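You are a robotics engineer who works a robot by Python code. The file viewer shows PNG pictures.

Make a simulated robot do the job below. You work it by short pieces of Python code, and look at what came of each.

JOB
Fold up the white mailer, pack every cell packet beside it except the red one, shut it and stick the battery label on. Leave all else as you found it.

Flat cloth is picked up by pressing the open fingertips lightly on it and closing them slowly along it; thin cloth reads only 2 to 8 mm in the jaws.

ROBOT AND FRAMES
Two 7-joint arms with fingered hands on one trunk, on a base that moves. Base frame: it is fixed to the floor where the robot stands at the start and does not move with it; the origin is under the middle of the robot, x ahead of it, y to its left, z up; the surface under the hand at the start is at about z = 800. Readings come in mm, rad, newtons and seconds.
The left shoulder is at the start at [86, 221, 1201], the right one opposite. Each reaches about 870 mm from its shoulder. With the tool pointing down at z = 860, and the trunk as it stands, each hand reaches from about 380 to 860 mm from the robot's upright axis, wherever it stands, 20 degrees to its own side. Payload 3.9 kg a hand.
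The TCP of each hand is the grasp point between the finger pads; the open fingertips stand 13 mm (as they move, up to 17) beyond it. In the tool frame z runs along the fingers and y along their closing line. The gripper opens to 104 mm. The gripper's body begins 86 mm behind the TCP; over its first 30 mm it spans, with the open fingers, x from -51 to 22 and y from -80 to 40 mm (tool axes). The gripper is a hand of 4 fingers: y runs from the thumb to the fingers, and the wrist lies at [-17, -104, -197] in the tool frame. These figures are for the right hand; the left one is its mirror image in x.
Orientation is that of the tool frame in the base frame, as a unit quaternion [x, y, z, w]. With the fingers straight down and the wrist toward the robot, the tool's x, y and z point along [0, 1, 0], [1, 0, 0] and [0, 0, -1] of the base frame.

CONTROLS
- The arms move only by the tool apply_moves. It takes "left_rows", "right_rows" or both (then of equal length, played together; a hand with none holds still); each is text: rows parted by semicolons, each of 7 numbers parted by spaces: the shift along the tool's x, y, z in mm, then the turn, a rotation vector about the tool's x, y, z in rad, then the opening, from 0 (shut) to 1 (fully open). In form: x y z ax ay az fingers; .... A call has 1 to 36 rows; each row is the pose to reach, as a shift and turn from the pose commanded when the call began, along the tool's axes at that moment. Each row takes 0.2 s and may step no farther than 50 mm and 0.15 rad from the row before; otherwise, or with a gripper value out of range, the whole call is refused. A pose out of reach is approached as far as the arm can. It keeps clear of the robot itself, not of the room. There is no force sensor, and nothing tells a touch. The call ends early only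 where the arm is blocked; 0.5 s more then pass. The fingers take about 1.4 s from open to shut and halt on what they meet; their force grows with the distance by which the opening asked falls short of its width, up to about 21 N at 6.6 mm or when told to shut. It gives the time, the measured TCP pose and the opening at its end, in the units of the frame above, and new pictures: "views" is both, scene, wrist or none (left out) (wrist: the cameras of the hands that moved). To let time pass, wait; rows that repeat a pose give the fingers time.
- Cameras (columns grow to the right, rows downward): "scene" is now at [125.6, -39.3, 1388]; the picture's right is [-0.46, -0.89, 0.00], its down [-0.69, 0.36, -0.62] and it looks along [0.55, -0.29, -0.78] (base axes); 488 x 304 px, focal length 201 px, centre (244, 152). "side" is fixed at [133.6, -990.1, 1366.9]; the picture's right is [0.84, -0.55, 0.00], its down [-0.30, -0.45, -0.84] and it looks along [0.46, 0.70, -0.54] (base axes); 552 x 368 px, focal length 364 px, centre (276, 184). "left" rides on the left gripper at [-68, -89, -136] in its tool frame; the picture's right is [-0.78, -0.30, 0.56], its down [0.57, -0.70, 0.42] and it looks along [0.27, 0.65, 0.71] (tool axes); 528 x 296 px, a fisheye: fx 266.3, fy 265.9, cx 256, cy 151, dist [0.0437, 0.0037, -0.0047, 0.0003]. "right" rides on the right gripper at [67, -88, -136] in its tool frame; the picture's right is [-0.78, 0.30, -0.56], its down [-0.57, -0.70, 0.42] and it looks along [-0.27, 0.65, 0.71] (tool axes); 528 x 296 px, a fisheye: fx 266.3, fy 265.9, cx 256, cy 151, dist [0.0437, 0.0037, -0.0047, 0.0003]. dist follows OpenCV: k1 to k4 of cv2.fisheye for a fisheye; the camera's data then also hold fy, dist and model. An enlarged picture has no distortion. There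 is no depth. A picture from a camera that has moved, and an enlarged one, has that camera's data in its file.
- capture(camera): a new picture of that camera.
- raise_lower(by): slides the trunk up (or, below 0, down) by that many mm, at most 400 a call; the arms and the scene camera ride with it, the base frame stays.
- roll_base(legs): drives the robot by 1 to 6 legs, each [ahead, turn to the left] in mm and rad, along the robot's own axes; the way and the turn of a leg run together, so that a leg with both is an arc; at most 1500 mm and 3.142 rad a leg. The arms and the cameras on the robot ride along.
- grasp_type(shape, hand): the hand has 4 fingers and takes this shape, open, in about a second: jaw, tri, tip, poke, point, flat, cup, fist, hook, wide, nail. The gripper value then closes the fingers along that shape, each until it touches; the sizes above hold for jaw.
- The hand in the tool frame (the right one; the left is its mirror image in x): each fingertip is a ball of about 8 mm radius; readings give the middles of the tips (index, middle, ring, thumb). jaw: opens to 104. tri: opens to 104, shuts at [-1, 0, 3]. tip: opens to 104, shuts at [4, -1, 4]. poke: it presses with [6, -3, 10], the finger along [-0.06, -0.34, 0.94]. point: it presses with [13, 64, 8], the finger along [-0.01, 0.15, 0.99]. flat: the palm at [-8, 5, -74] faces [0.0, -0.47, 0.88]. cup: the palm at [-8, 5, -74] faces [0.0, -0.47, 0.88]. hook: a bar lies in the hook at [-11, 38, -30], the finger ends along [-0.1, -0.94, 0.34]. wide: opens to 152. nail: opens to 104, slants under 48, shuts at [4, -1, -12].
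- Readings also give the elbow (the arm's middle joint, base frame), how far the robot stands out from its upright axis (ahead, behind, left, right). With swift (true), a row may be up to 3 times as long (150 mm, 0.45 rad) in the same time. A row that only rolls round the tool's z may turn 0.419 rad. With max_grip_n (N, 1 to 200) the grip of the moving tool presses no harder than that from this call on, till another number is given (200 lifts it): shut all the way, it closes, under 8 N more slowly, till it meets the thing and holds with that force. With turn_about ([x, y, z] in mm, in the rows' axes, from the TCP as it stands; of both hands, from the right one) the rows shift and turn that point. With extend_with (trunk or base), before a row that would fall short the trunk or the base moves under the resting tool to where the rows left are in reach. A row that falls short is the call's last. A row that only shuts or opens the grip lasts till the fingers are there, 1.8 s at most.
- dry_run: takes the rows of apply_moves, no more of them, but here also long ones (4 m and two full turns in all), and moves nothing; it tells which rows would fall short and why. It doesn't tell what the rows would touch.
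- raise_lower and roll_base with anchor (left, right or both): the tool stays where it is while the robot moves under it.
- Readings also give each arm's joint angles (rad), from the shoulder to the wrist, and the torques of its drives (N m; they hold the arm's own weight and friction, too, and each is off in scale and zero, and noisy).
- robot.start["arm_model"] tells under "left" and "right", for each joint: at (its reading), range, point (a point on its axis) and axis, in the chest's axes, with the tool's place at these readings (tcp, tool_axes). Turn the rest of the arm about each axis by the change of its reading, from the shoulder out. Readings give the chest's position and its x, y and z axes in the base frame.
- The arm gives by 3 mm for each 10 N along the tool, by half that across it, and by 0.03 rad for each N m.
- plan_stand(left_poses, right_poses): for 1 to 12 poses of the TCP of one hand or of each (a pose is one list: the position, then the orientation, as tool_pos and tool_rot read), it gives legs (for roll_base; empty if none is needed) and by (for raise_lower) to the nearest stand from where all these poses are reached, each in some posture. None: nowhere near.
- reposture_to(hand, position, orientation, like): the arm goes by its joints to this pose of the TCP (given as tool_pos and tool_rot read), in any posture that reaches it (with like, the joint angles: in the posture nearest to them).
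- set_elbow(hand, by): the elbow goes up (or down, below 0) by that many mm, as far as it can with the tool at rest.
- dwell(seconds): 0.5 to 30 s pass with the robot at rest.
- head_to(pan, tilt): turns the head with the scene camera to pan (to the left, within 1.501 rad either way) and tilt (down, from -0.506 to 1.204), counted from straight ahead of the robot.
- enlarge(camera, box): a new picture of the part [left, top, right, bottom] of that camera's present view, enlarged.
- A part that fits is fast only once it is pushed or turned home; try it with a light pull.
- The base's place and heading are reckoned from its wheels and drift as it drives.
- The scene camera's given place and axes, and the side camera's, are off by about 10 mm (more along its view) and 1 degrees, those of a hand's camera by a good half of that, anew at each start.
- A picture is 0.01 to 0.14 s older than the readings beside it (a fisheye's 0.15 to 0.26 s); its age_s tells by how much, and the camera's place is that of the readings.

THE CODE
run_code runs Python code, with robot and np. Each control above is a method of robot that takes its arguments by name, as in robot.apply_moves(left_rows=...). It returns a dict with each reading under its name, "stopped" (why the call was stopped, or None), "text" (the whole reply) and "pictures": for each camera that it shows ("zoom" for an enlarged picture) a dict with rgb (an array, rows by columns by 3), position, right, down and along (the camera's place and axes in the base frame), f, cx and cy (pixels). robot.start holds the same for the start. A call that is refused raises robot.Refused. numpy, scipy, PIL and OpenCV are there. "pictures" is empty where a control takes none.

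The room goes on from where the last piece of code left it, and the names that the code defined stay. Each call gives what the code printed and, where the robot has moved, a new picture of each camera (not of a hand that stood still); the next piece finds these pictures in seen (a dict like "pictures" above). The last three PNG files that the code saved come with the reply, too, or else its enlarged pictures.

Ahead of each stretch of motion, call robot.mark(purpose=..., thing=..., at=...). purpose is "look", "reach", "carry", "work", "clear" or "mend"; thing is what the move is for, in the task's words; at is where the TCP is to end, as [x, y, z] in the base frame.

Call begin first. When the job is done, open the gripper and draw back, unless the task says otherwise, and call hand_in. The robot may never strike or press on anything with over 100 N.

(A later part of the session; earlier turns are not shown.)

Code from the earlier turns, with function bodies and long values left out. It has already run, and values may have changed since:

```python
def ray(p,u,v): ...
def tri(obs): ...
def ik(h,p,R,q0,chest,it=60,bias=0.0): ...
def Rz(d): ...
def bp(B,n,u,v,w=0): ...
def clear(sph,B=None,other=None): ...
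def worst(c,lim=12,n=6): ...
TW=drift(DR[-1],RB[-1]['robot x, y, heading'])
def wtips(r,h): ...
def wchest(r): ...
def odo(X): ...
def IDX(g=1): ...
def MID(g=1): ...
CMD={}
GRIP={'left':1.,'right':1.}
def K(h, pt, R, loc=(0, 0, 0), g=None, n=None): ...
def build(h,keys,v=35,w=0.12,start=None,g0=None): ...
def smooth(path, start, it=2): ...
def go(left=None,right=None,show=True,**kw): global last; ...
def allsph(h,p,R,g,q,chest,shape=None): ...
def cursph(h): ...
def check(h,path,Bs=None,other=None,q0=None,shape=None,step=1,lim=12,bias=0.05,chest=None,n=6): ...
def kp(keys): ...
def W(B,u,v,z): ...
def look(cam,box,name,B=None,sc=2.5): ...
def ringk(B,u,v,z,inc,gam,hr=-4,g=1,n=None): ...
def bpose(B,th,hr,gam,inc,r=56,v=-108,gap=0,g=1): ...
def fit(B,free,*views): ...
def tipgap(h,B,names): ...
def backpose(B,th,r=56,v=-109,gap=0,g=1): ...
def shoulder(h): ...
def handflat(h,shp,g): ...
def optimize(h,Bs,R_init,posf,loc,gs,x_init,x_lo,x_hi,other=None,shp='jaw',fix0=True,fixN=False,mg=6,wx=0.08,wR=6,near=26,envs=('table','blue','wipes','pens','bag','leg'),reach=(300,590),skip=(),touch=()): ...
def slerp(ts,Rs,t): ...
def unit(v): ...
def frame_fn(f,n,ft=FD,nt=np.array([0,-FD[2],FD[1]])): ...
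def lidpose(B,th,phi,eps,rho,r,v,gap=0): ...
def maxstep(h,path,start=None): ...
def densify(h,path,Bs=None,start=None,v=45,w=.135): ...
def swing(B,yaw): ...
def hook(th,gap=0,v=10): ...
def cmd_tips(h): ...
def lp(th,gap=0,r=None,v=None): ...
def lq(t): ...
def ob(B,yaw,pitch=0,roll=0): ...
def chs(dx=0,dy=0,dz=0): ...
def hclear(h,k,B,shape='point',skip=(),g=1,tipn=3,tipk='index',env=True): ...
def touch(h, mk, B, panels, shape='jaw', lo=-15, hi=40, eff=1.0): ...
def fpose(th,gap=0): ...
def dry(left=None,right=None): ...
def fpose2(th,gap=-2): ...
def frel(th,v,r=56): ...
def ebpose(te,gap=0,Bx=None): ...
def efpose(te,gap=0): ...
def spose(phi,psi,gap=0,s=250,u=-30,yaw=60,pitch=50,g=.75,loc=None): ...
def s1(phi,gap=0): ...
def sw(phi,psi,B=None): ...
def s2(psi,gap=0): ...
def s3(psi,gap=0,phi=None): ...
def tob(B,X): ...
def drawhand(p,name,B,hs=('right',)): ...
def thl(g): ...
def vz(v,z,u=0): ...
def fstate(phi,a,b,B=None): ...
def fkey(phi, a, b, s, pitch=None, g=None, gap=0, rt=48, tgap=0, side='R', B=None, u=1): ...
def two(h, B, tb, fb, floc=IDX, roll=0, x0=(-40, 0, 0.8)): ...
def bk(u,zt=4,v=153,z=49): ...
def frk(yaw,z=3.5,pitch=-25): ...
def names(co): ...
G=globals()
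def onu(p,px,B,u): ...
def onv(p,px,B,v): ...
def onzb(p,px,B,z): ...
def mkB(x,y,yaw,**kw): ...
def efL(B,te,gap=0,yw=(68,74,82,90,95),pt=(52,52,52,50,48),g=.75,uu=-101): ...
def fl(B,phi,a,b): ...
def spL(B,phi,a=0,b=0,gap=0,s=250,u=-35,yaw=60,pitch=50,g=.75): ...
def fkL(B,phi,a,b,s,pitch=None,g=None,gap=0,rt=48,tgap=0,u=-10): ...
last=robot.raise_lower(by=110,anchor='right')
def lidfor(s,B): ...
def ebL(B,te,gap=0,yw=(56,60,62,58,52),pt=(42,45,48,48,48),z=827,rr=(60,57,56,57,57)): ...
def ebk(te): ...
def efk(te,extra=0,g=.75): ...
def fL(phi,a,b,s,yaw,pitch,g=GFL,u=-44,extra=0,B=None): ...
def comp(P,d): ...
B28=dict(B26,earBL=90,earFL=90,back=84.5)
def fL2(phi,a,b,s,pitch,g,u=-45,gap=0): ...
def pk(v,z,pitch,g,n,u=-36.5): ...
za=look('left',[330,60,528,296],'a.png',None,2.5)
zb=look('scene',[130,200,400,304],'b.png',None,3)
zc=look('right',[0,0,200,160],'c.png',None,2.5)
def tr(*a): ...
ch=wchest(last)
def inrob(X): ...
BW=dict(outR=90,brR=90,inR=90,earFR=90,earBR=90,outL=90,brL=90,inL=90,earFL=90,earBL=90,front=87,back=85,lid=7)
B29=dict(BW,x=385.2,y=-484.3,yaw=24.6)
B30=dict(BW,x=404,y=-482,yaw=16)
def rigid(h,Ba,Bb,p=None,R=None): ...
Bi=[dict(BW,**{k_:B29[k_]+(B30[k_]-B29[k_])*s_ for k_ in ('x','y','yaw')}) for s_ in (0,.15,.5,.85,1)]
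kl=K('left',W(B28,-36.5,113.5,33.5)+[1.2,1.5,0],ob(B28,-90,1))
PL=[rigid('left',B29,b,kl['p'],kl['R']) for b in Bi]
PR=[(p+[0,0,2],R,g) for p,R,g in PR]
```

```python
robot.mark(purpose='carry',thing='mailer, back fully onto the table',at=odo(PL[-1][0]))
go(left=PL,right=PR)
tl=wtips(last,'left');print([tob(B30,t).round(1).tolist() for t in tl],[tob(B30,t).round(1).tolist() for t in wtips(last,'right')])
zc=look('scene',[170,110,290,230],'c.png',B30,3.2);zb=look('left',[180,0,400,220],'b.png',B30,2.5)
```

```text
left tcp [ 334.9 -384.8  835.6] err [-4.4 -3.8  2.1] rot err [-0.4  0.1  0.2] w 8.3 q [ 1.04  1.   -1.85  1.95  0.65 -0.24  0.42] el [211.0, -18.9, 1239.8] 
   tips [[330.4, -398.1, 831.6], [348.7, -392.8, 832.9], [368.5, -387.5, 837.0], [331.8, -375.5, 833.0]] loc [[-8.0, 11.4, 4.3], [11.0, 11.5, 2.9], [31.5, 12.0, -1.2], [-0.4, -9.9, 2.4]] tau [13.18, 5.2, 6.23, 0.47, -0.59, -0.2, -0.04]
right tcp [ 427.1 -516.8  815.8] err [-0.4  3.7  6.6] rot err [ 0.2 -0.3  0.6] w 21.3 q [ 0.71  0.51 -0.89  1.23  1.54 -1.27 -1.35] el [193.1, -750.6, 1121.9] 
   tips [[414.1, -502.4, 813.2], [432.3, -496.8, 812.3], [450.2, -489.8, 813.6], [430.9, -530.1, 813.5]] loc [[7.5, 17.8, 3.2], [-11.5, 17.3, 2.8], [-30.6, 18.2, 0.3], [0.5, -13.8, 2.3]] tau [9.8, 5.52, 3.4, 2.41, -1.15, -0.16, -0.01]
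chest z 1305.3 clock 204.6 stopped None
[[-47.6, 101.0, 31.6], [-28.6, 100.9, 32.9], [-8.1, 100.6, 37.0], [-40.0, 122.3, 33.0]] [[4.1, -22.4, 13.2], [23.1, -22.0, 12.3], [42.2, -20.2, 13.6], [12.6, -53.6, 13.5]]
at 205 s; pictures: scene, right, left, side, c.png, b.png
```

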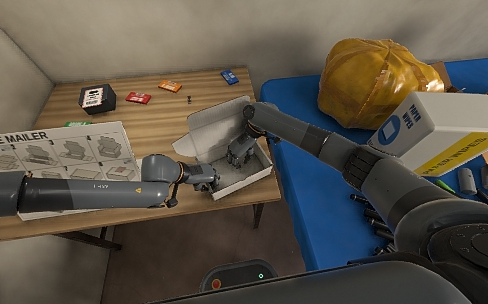

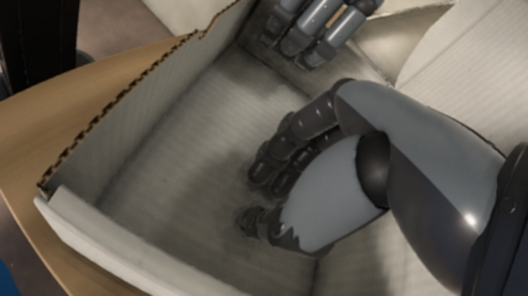

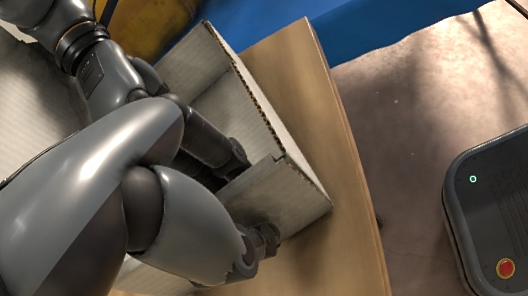

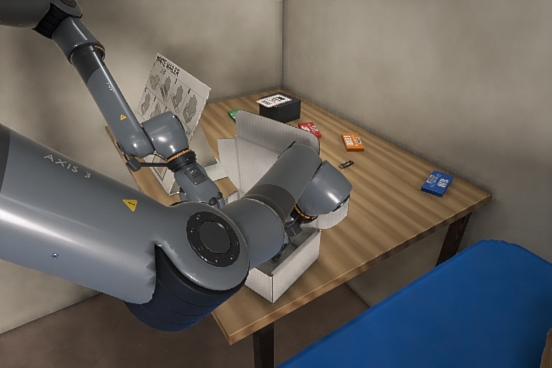

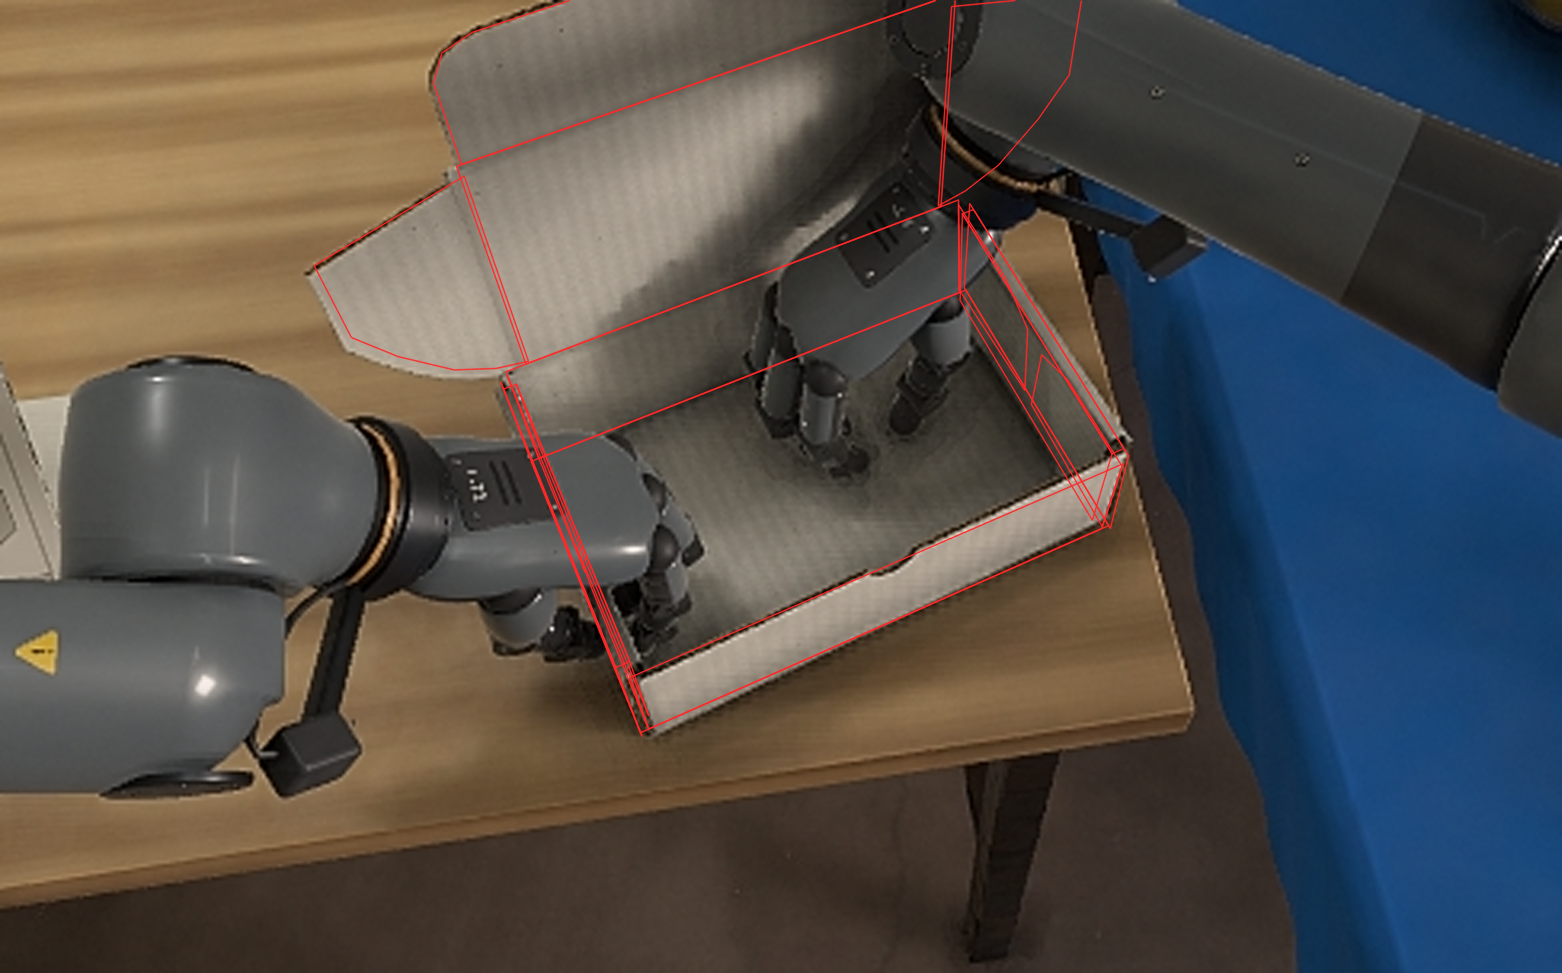

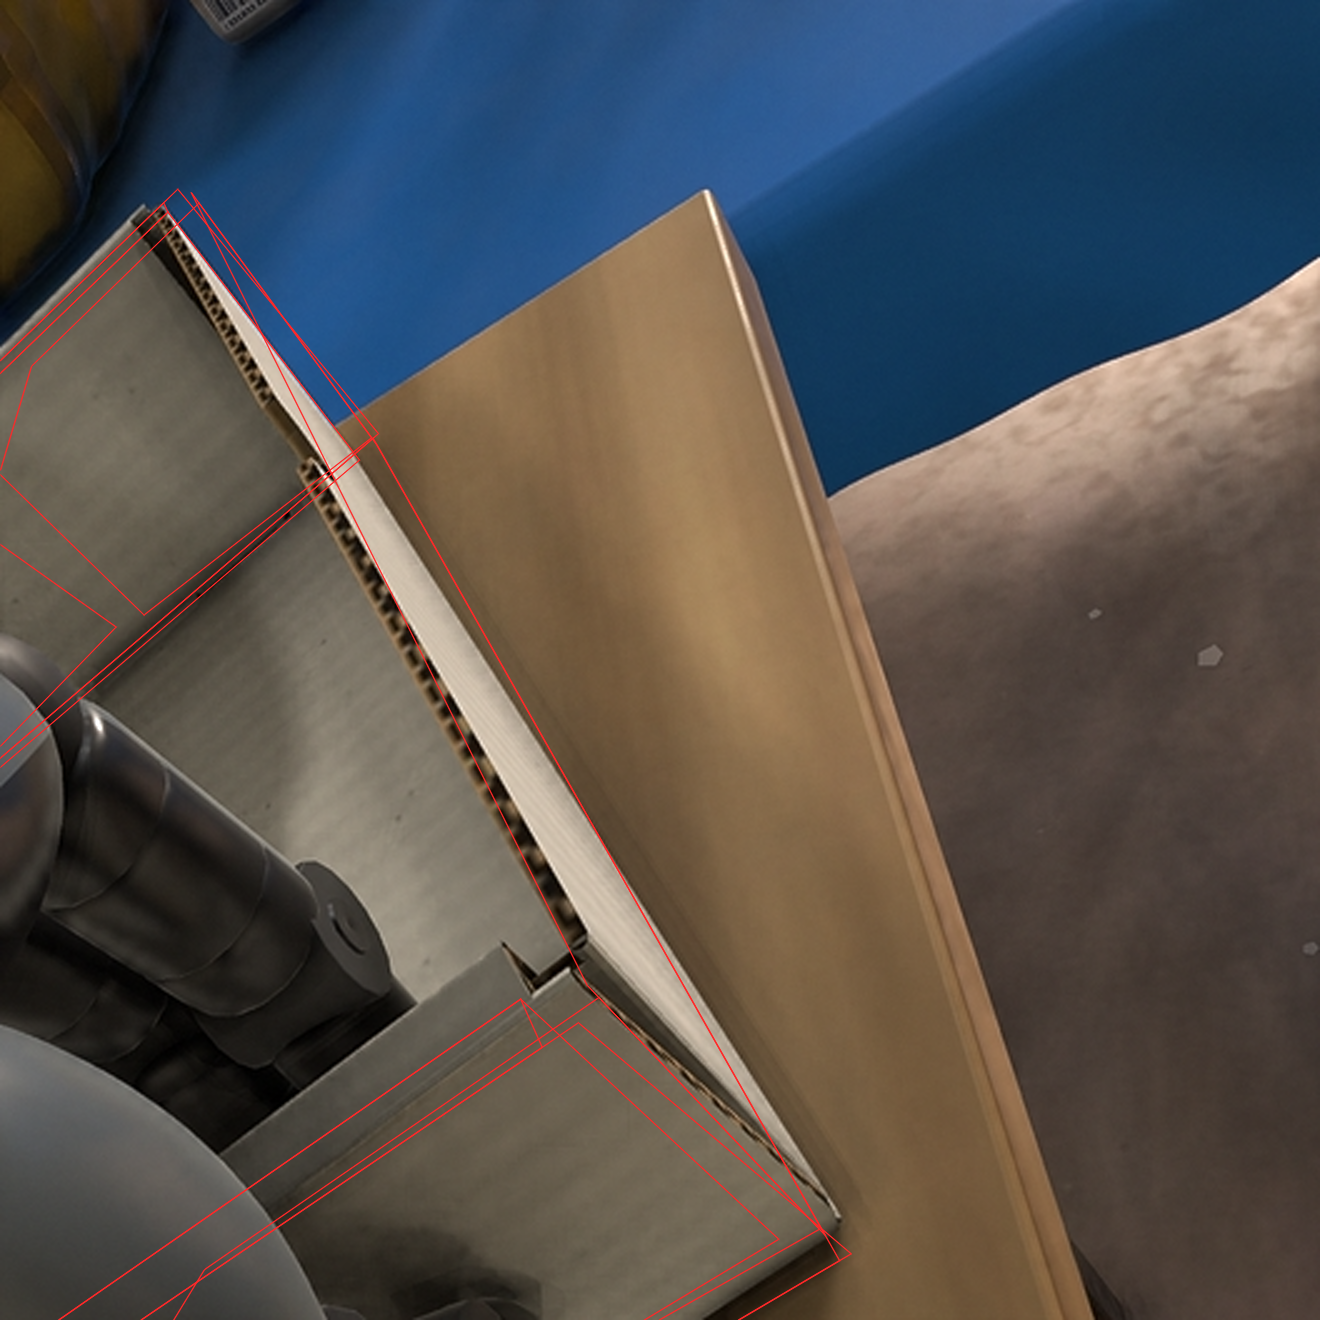

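```python
B31=dict(B30,x=403,y=-483,yaw=16.6)
g_=.35;pl,Rl=CMD['left']
base_=[(pl,Rl,.15),(pl+[0,0,3],Rl,.3),(pl+[0,0,14],Rl,.35)]
Rt=ob(B31,-88,4);DL=np.array([3,1,1.])
keys=[K('left',W(B31,-20,95,75)+DL,ob(B31,-89,3),MID(g_),g=g_,n=1),K('left',W(B31,-18,99,89)+DL,Rt,MID(g_),g=g_,n=1),K('left',W(B31,-18,111.5,88)+DL,Rt,MID(g_),g=g_,n=1),K('left',W(B31,-18,111.5,74.5)+DL,Rt,MID(g_),g=g_,n=3)]
PL=base_+build('left',keys,start=base_[-1][:2],g0=.35)
check('left',PL,B31,cursph('right'),lim=14)
def dfL(ph,extra=0,B=None,x=95):
    B=B or B31;Bx=dict(B,dustL=ph);I=lambda a:float(np.interp(ph,[0,50,105],a))
    mk_=lambda gp:K('left',bp(Bx,'dustL',146.5+x,103.5+I([52,51,50]),-(9+gp)),ob(B,-I([62,70,82]),I([38,40,42])),IDX(g_),g=g_,n=1)
    gp=touch('left',mk_,Bx,['dustL'],hi=30);k=mk_(gp+extra);k['p']=k['p']+DL;return k,Bx
q=np.array([.3,1.1,-1.1,2,.2,.3,.3]);ch=wchest(last)
for ph in (0,25,50,75,102):
    k,Bx=dfL(ph);q,e=ik('left',k['p'],k['R'],q,ch,bias=.05)
    print(ph,k['p'].round(),q.round(1),round(e),worst(clear(allsph('left',k['p'],k['R'],k['g'],q,ch,'jaw'),Bx,cursph('right')),30,6))
dry(left=PL)
```

```text
0 [ 339. -381.  834.] [ 1.   1.  -1.8  1.9  0.7 -0.2  0.4]  index/inL:2 mid/inL:3 ring/inL:3 thumb/outL:3 index/earFL:5 mid/earFL:5
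1 [ 339. -381.  836.] [ 1.   1.  -1.8  1.9  0.7 -0.3  0.3]  index/inL:10 mid/inL:10 ring/inL:10 thumb/outL:11 index/earFL:12 mid/earFL:12
2 [ 339. -381.  848.] [ 1.   1.  -1.8  2.   0.8 -0.3  0.3]  index/inL:13 mid/inL:13 ring/inL:13 thumb/outL:14
3 [ 341. -375.  878.] [ 1.   1.1 -1.8  2.1  0.8 -0.3  0.3]  mid/inL:8 mid/brL:8 index/inL:8 index/brL:8 ring/inL:8 ring/brL:8
4 [ 342. -371.  892.] [ 1.   1.2 -1.7  2.1  0.8 -0.3  0.3]  mid/brL:12 mid/inL:12 index/brL:12 index/inL:12
5 [ 338. -359.  891.] [ 1.   1.2 -1.7  2.1  0.8 -0.3  0.2]  mid/brL:6 mid/inL:6 index/brL:6 index/inL:6 mid/outL:8 index/outL:8
6 [ 338. -359.  886.] [ 1.   1.2 -1.7  2.1  0.8 -0.3  0.2]  mid/brL:2 mid/inL:2 index/brL:2 index/inL:2 mid/outL:4 index/outL:4
7 [ 338. -359.  882.] [ 0.9  1.2 -1.7  2.1  0.8 -0.3  0.2]  mid/brL:-3 mid/inL:-3 index/brL:-3 index/inL:-3 mid/outL:0 index/outL:0
8 [ 338. -359.  877.] [ 0.9  1.2 -1.6  2.1  0.9 -0.3  0.2]  mid/brL:-7 mid/inL:-7 index/brL:-7 index/inL:-7 ring/brL:-3 ring/inL:-3
0 [ 439. -285.  956.] [ 0.1  1.1 -0.8  2.   0.4  0.1  0.4] 0 index/dustL:2 thumb/dustL:19 mid/dustL:20
25 [ 417. -293.  954.] [ 0.1  1.2 -0.8  2.   0.4  0.2  0.4] 0 index/dustL:2 mid/dustL:22 thumb/dustL:25
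50 [ 402. -309.  953.] [ 0.1  1.2 -0.9  2.   0.4  0.2  0.4] 0 index/dustL:1 mid/dustL:18
75 [ 397. -330.  952.] [ 0.3  1.2 -1.   1.9  0.4  0.3  0.4] 0 index/dustL:-0 mid/dustL:10 ring/dustL:22 ring/lid:23 mid/lid:25
102 [ 401. -352.  952.] [ 0.4  1.2 -1.2  1.9  0.3  0.4  0.5] 0 mid/dustL:-2 index/dustL:-0 ring/dustL:-0 ring/lid:-0 ring/tuck:11 mid/lid:18
dry: every row is in reach
at 205 s; pictures: scene, side
```

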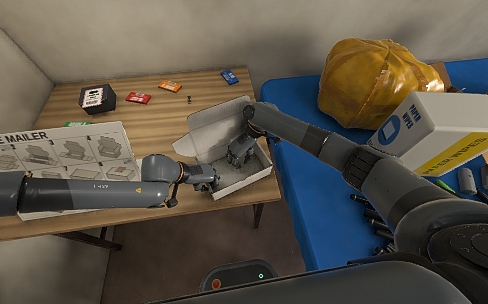

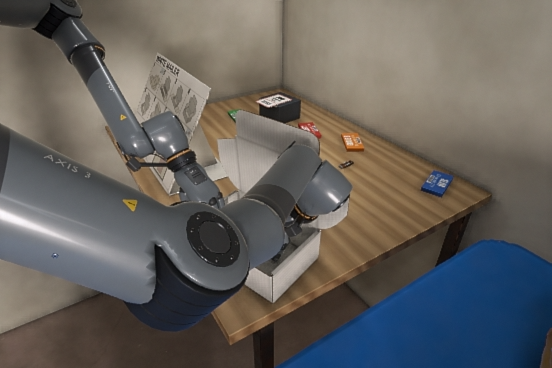

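```python
robot.mark(purpose='work',thing='top of the left wall, to seat its tabs',at=odo(PL[-1][0]))
go(left=PL)
print([tob(B31,t).round(1).tolist() for t in wtips(last,'left')])
zb=look('right',[225,35,305,95],'b.png',None,2.5);za=look('right',[200,0,420,130],'a.png',None,2.5)
```

```text
left tcp [ 336.4 -362.9  884.8] err [-1.7 -3.9  7.4] rot err [-0.9 -0.5  0. ] w 36.9 q [ 1.05  1.17 -1.81  2.09  0.64 -0.22  0.43] el [187.4, 12.2, 1267.5] 
   tips [[335.6, -388.7, 883.4], [354.4, -382.1, 885.7], [375.3, -377.8, 887.6], [326.8, -337.6, 879.8]] loc [[-9.0, 24.0, 3.5], [10.9, 24.0, 1.2], [32.1, 26.7, -0.4], [-1.0, -27.3, 2.6]] tau [8.21, 3.76, 1.98, 1.0, 0.1, -1.21, 0.1]
chest z 1305.5 clock 207.5 stopped None
[[-37.7, 109.6, 83.4], [-17.8, 110.5, 85.7], [3.5, 108.7, 87.6], [-31.5, 161.1, 79.8]]
at 208 s; pictures: scene, left, side, b.png, a.png
```

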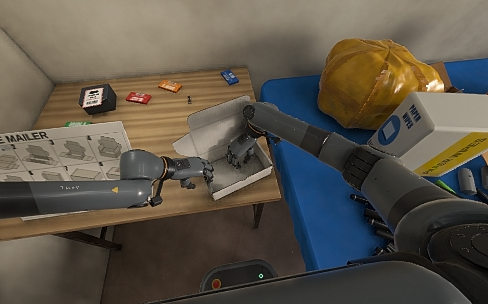

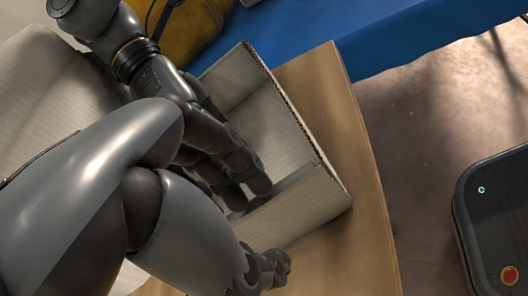

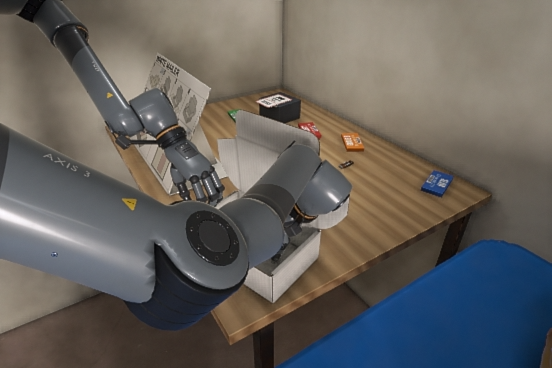

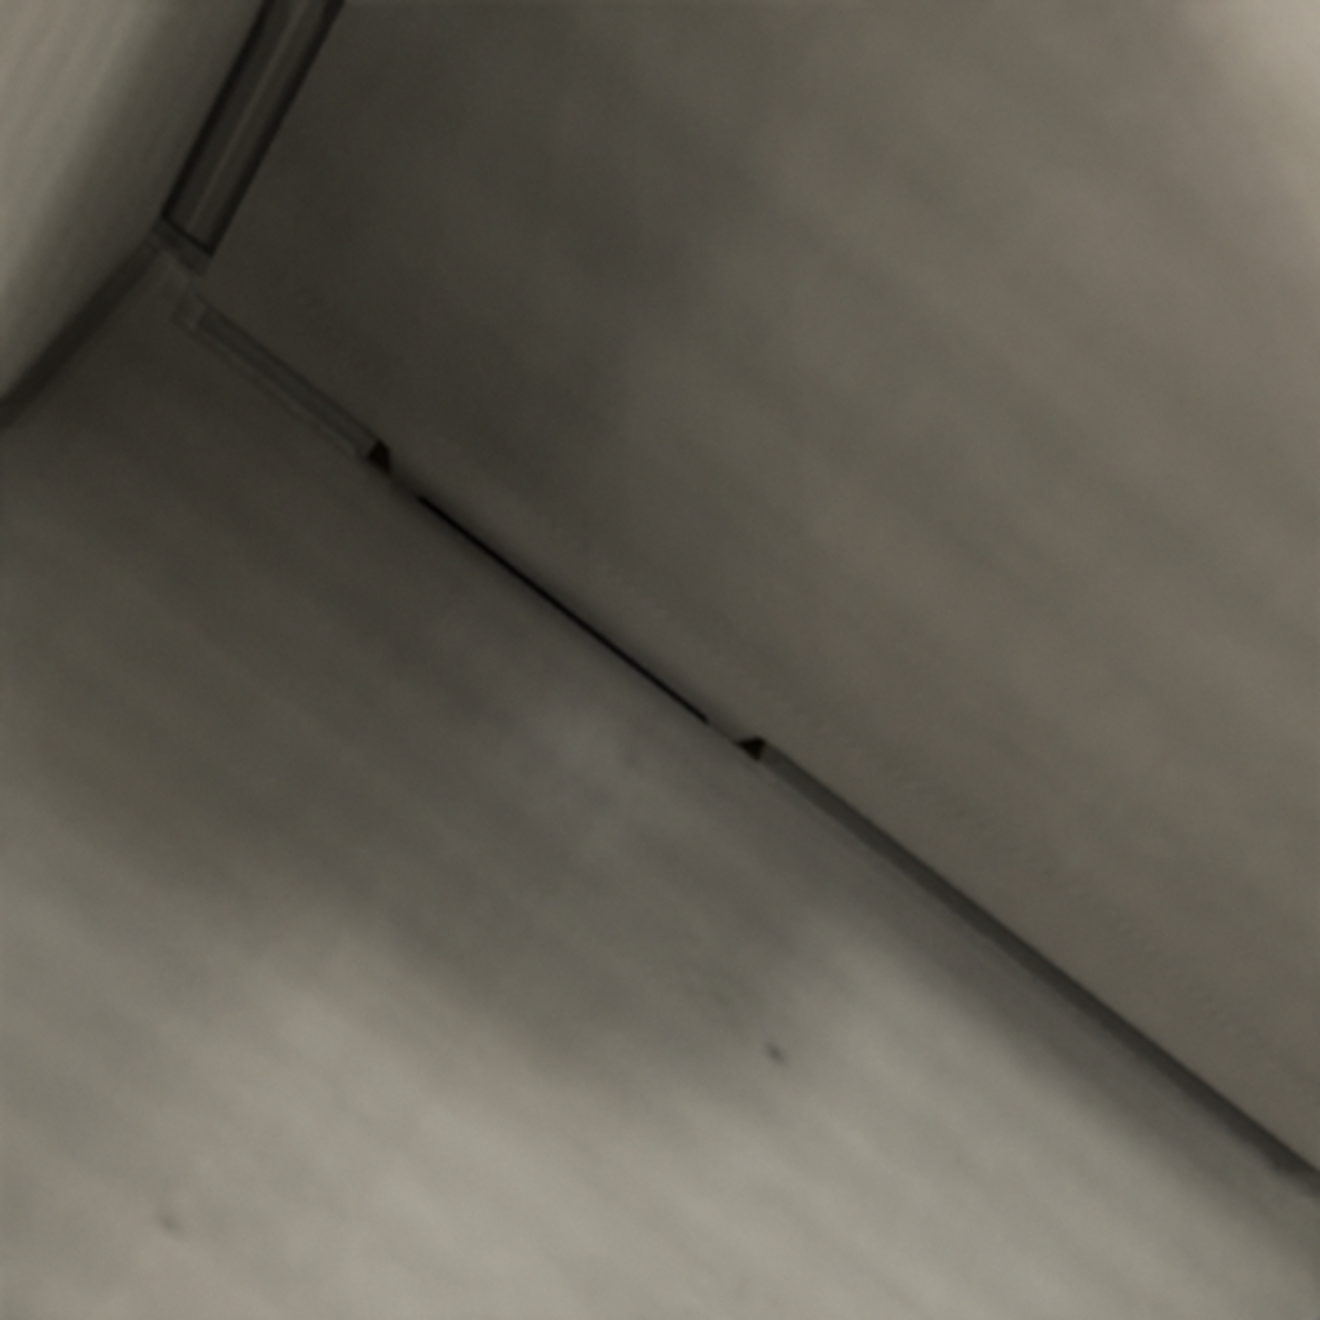

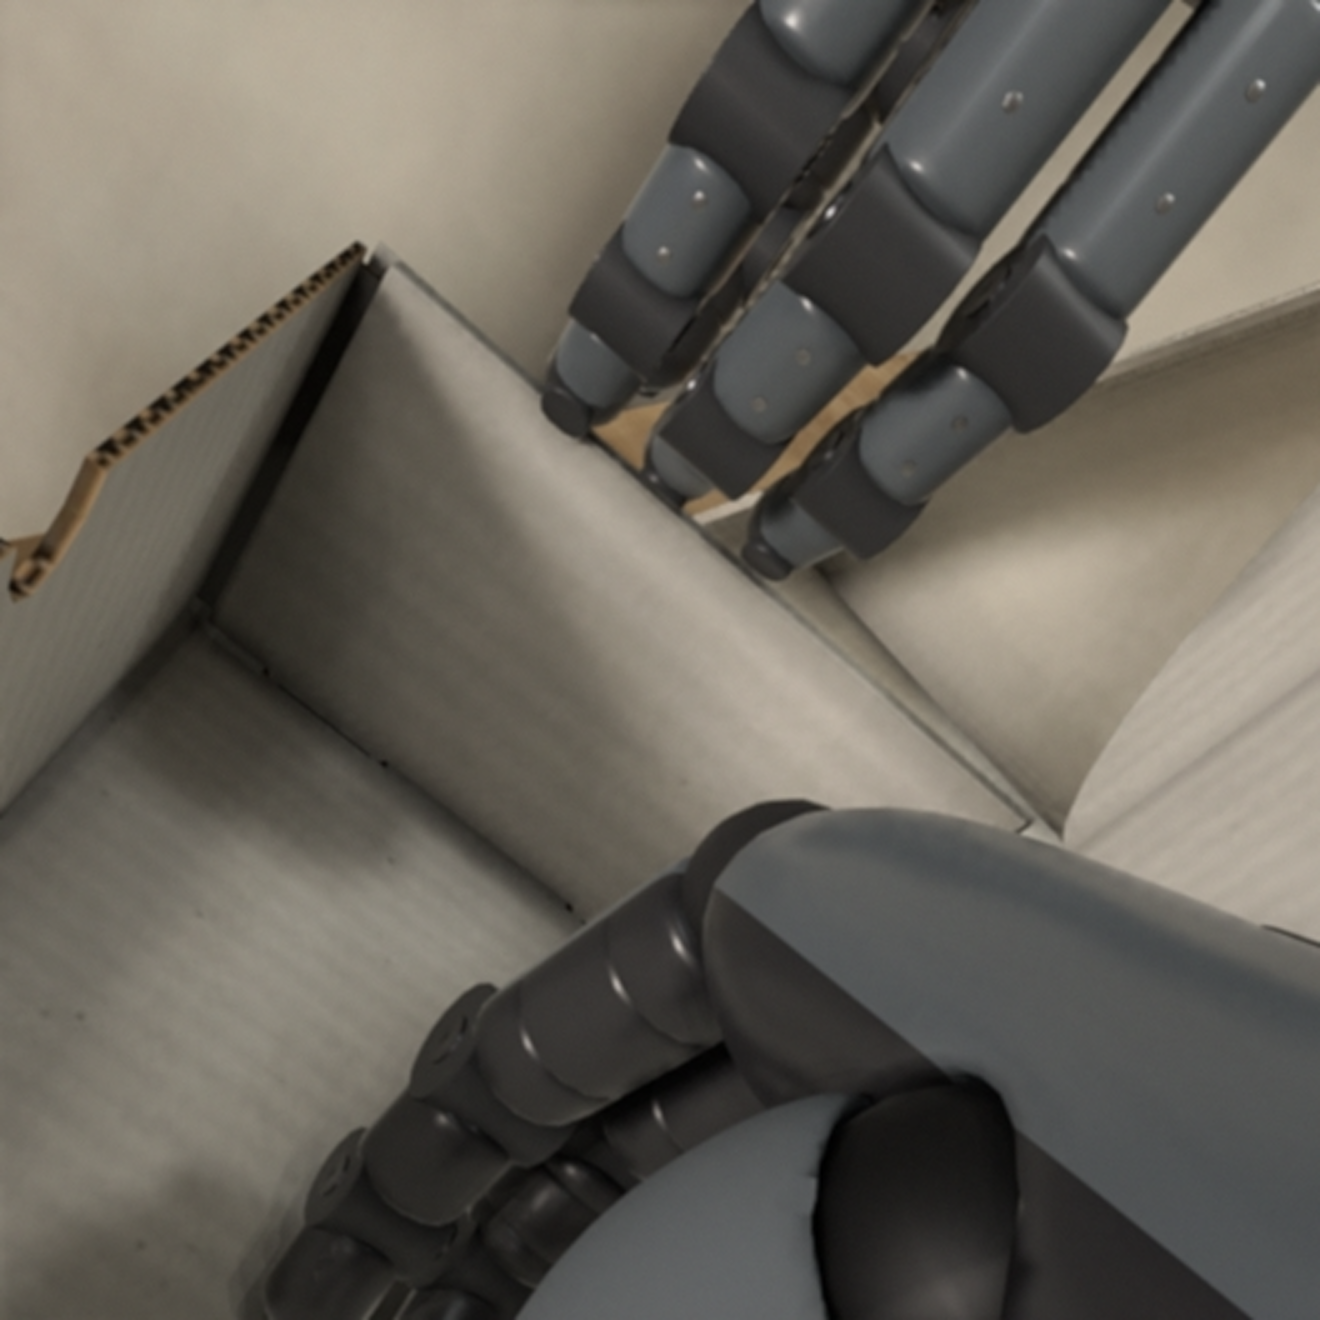

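```python
g_=.35
k0=dfL(0,7)[0];k0['n']=2
keys=[K('left',W(B31,-30,120,100)+DL,ob(B31,-85,10),IDX(g_),g=g_,n=1),K('left',W(B31,25,186,150)+DL,ob(B31,-70,30),IDX(g_),g=g_,n=4),K('left',W(B31,93,187,167)+DL,ob(B31,-62,38),IDX(g_),g=g_,n=3),k0]
P1=smooth(build('left',keys),CMD['left'],1)
phs=[3,12,24,37,50,63,76,89,101]
P2=kp([dfL(a)[0] for a in phs])
print(maxstep('left',P1+P2))
q=check('left',P1,B31,cursph('right'),lim=20)
check('left',P2[-3:],[dict(B31,dustL=a) for a in phs[-3:]],cursph('right'),lim=20,q0=q)
if dry(left=P1+P2):
    robot.mark(purpose='reach',thing='left dust flap',at=odo(P1[-1][0]))
    go(left=P1)
    print([tob(B31,t).round(1).tolist() for t in wtips(last,'left')])
    zc=look('scene',[160,100,260,200],'c.png',B31,3.2);zb=look('left',[160,30,420,280],'b.png',B31,2.5)
```

```text
(23.9, 0.115)
0 [ 342. -346.  897.] [ 0.9  1.3 -1.7  2.1  0.6 -0.1  0.4]  index/brL:15 index/outL:15 mid/brL:16 mid/outL:16 index/inL:17 mid/inL:17
1 [ 348. -329.  910.] [ 0.7  1.3 -1.5  2.1  0.5 -0.1  0.5]  
2 [ 355. -309.  920.] [ 0.5  1.4 -1.3  2.1  0.4  0.   0.5]  
3 [ 362. -291.  931.] [ 0.3  1.4 -1.1  2.1  0.4  0.1  0.5]  ring/dustL:16
4 [ 373. -275.  940.] [ 0.1  1.4 -0.9  2.1  0.4  0.1  0.5]  ring/dustL:18
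5 [ 390. -266.  946.] [ 0.1  1.3 -0.9  2.   0.4  0.2  0.5]  mid/dustL:17
6 [ 411. -260.  950.] [ 0.1  1.2 -0.8  2.   0.4  0.2  0.4]  index/dustL:10
7 [ 428. -259.  954.] [ 0.1  1.2 -0.8  2.   0.4  0.2  0.4]  index/dustL:10
8 [ 439. -268.  955.] [ 0.1  1.1 -0.8  1.9  0.4  0.1  0.4]  index/dustL:9
9 [ 445. -283.  956.] [ 0.1  1.1 -0.8  1.9  0.4  0.1  0.4]  index/dustL:9
0 [ 397. -331.  952.] [ 0.3  1.2 -1.   1.9  0.4  0.3  0.4]  index/dustL:-0 mid/dustL:9
1 [ 398. -342.  952.] [ 0.3  1.2 -1.1  1.9  0.4  0.4  0.5]  index/dustL:-1 mid/dustL:3 ring/lid:10 ring/dustL:10
2 [ 401. -352.  952.] [ 0.4  1.2 -1.2  1.9  0.3  0.4  0.5]  mid/dustL:-2 index/dustL:-1 ring/lid:-0 ring/dustL:0 ring/tuck:12 mid/lid:18
dry: every row is in reach
left tcp [ 444.  -281.3  952.9] err [-1.3  1.5 -2.9] rot err [-0.3  0.1 -0. ] w 36.1 q [ 0.1   1.11 -0.77  1.94  0.45  0.11  0.39] el [41.2, 42.9, 1161.7] 
   tips [[454.1, -303.4, 965.8], [467.8, -290.1, 965.7], [481.5, -273.5, 969.6], [429.3, -267.9, 934.0]] loc [[-8.4, 25.9, 4.0], [10.7, 26.0, 4.1], [32.1, 26.7, -0.4], [-1.0, -27.3, 2.6]] tau [8.21, 5.45, 7.66, 6.27, -0.57, 1.12, 0.23]
chest z 1303.8 clock 210.2 stopped None
[[100.3, 157.5, 165.8], [117.2, 166.3, 165.7], [135.1, 178.3, 169.6], [86.7, 198.6, 134.0]]
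at 210 s; pictures: scene, left, side, c.png, b.png
```

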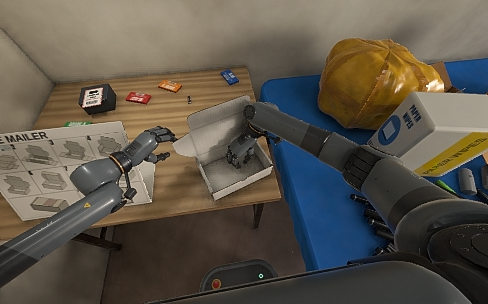

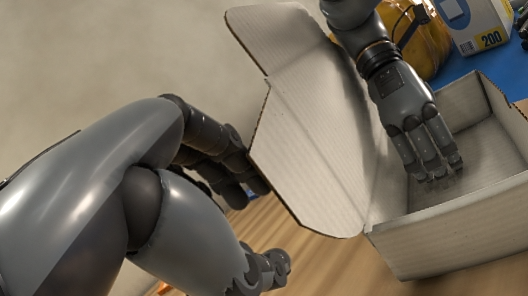

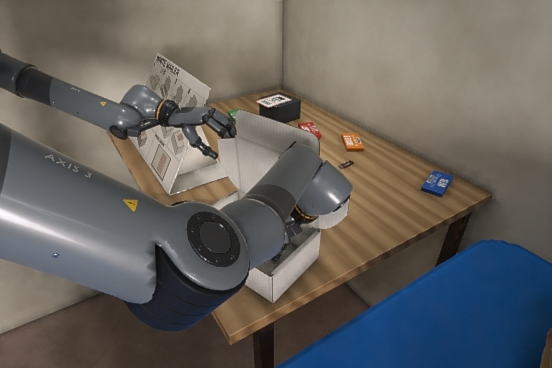

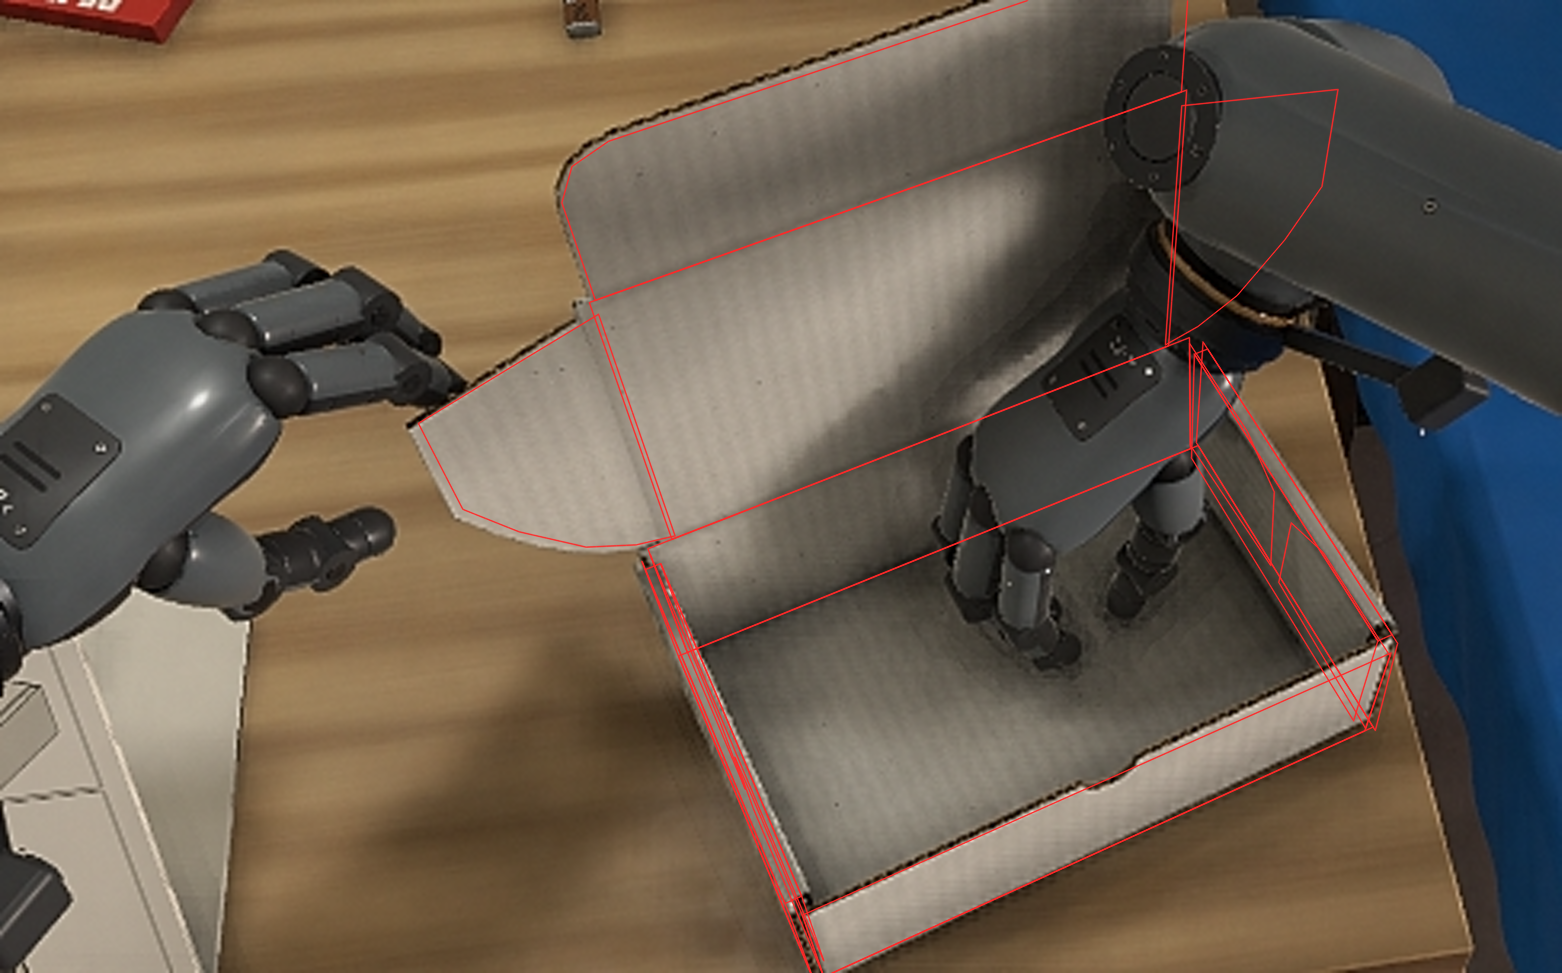

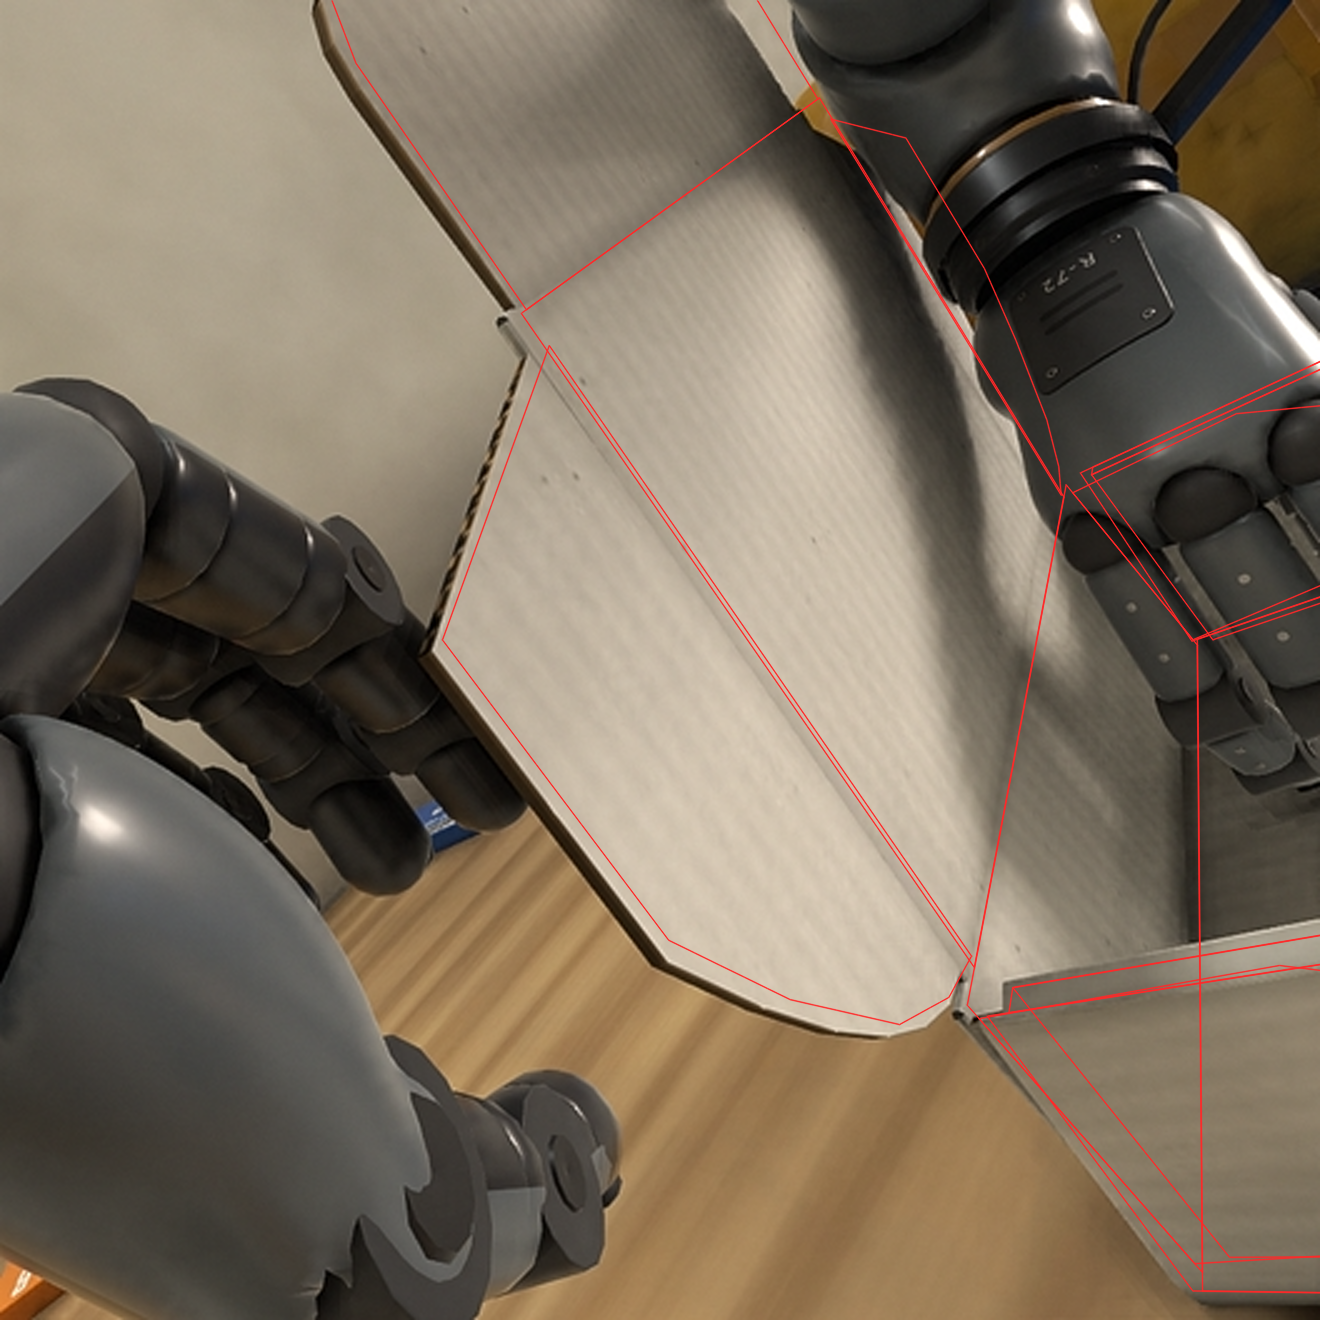

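```python
robot.mark(purpose='work',thing='left dust flap',at=odo(P2[-1][0]))
go(left=P2)
Bx=dict(B31,dustL=100)
zc=look('scene',[170,90,290,200],'c.png',Bx,3.2);zb=look('left',[160,0,460,280],'b.png',Bx,2.5)
```

```text
left tcp [ 399.5 -349.3  950.1] err [-1.6  2.4 -1.7] rot err [-0.6 -0.4  0.5] w 37.0 q [ 0.38  1.17 -1.15  1.88  0.34  0.4   0.5 ] el [87.1, 41.9, 1185.6] 
   tips [[401.8, -374.9, 966.7], [416.9, -360.6, 962.0], [436.9, -352.7, 968.5], [390.6, -333.3, 929.7]] loc [[-9.1, 28.9, 4.0], [10.7, 21.1, 3.2], [32.1, 26.7, -0.4], [-1.0, -27.3, 2.6]] tau [10.97, 1.58, 6.86, 7.13, -0.61, 1.24, 0.27]
chest z 1303.8 clock 212.5 stopped None
at 212 s; pictures: scene, left, side, c.png, b.png
```

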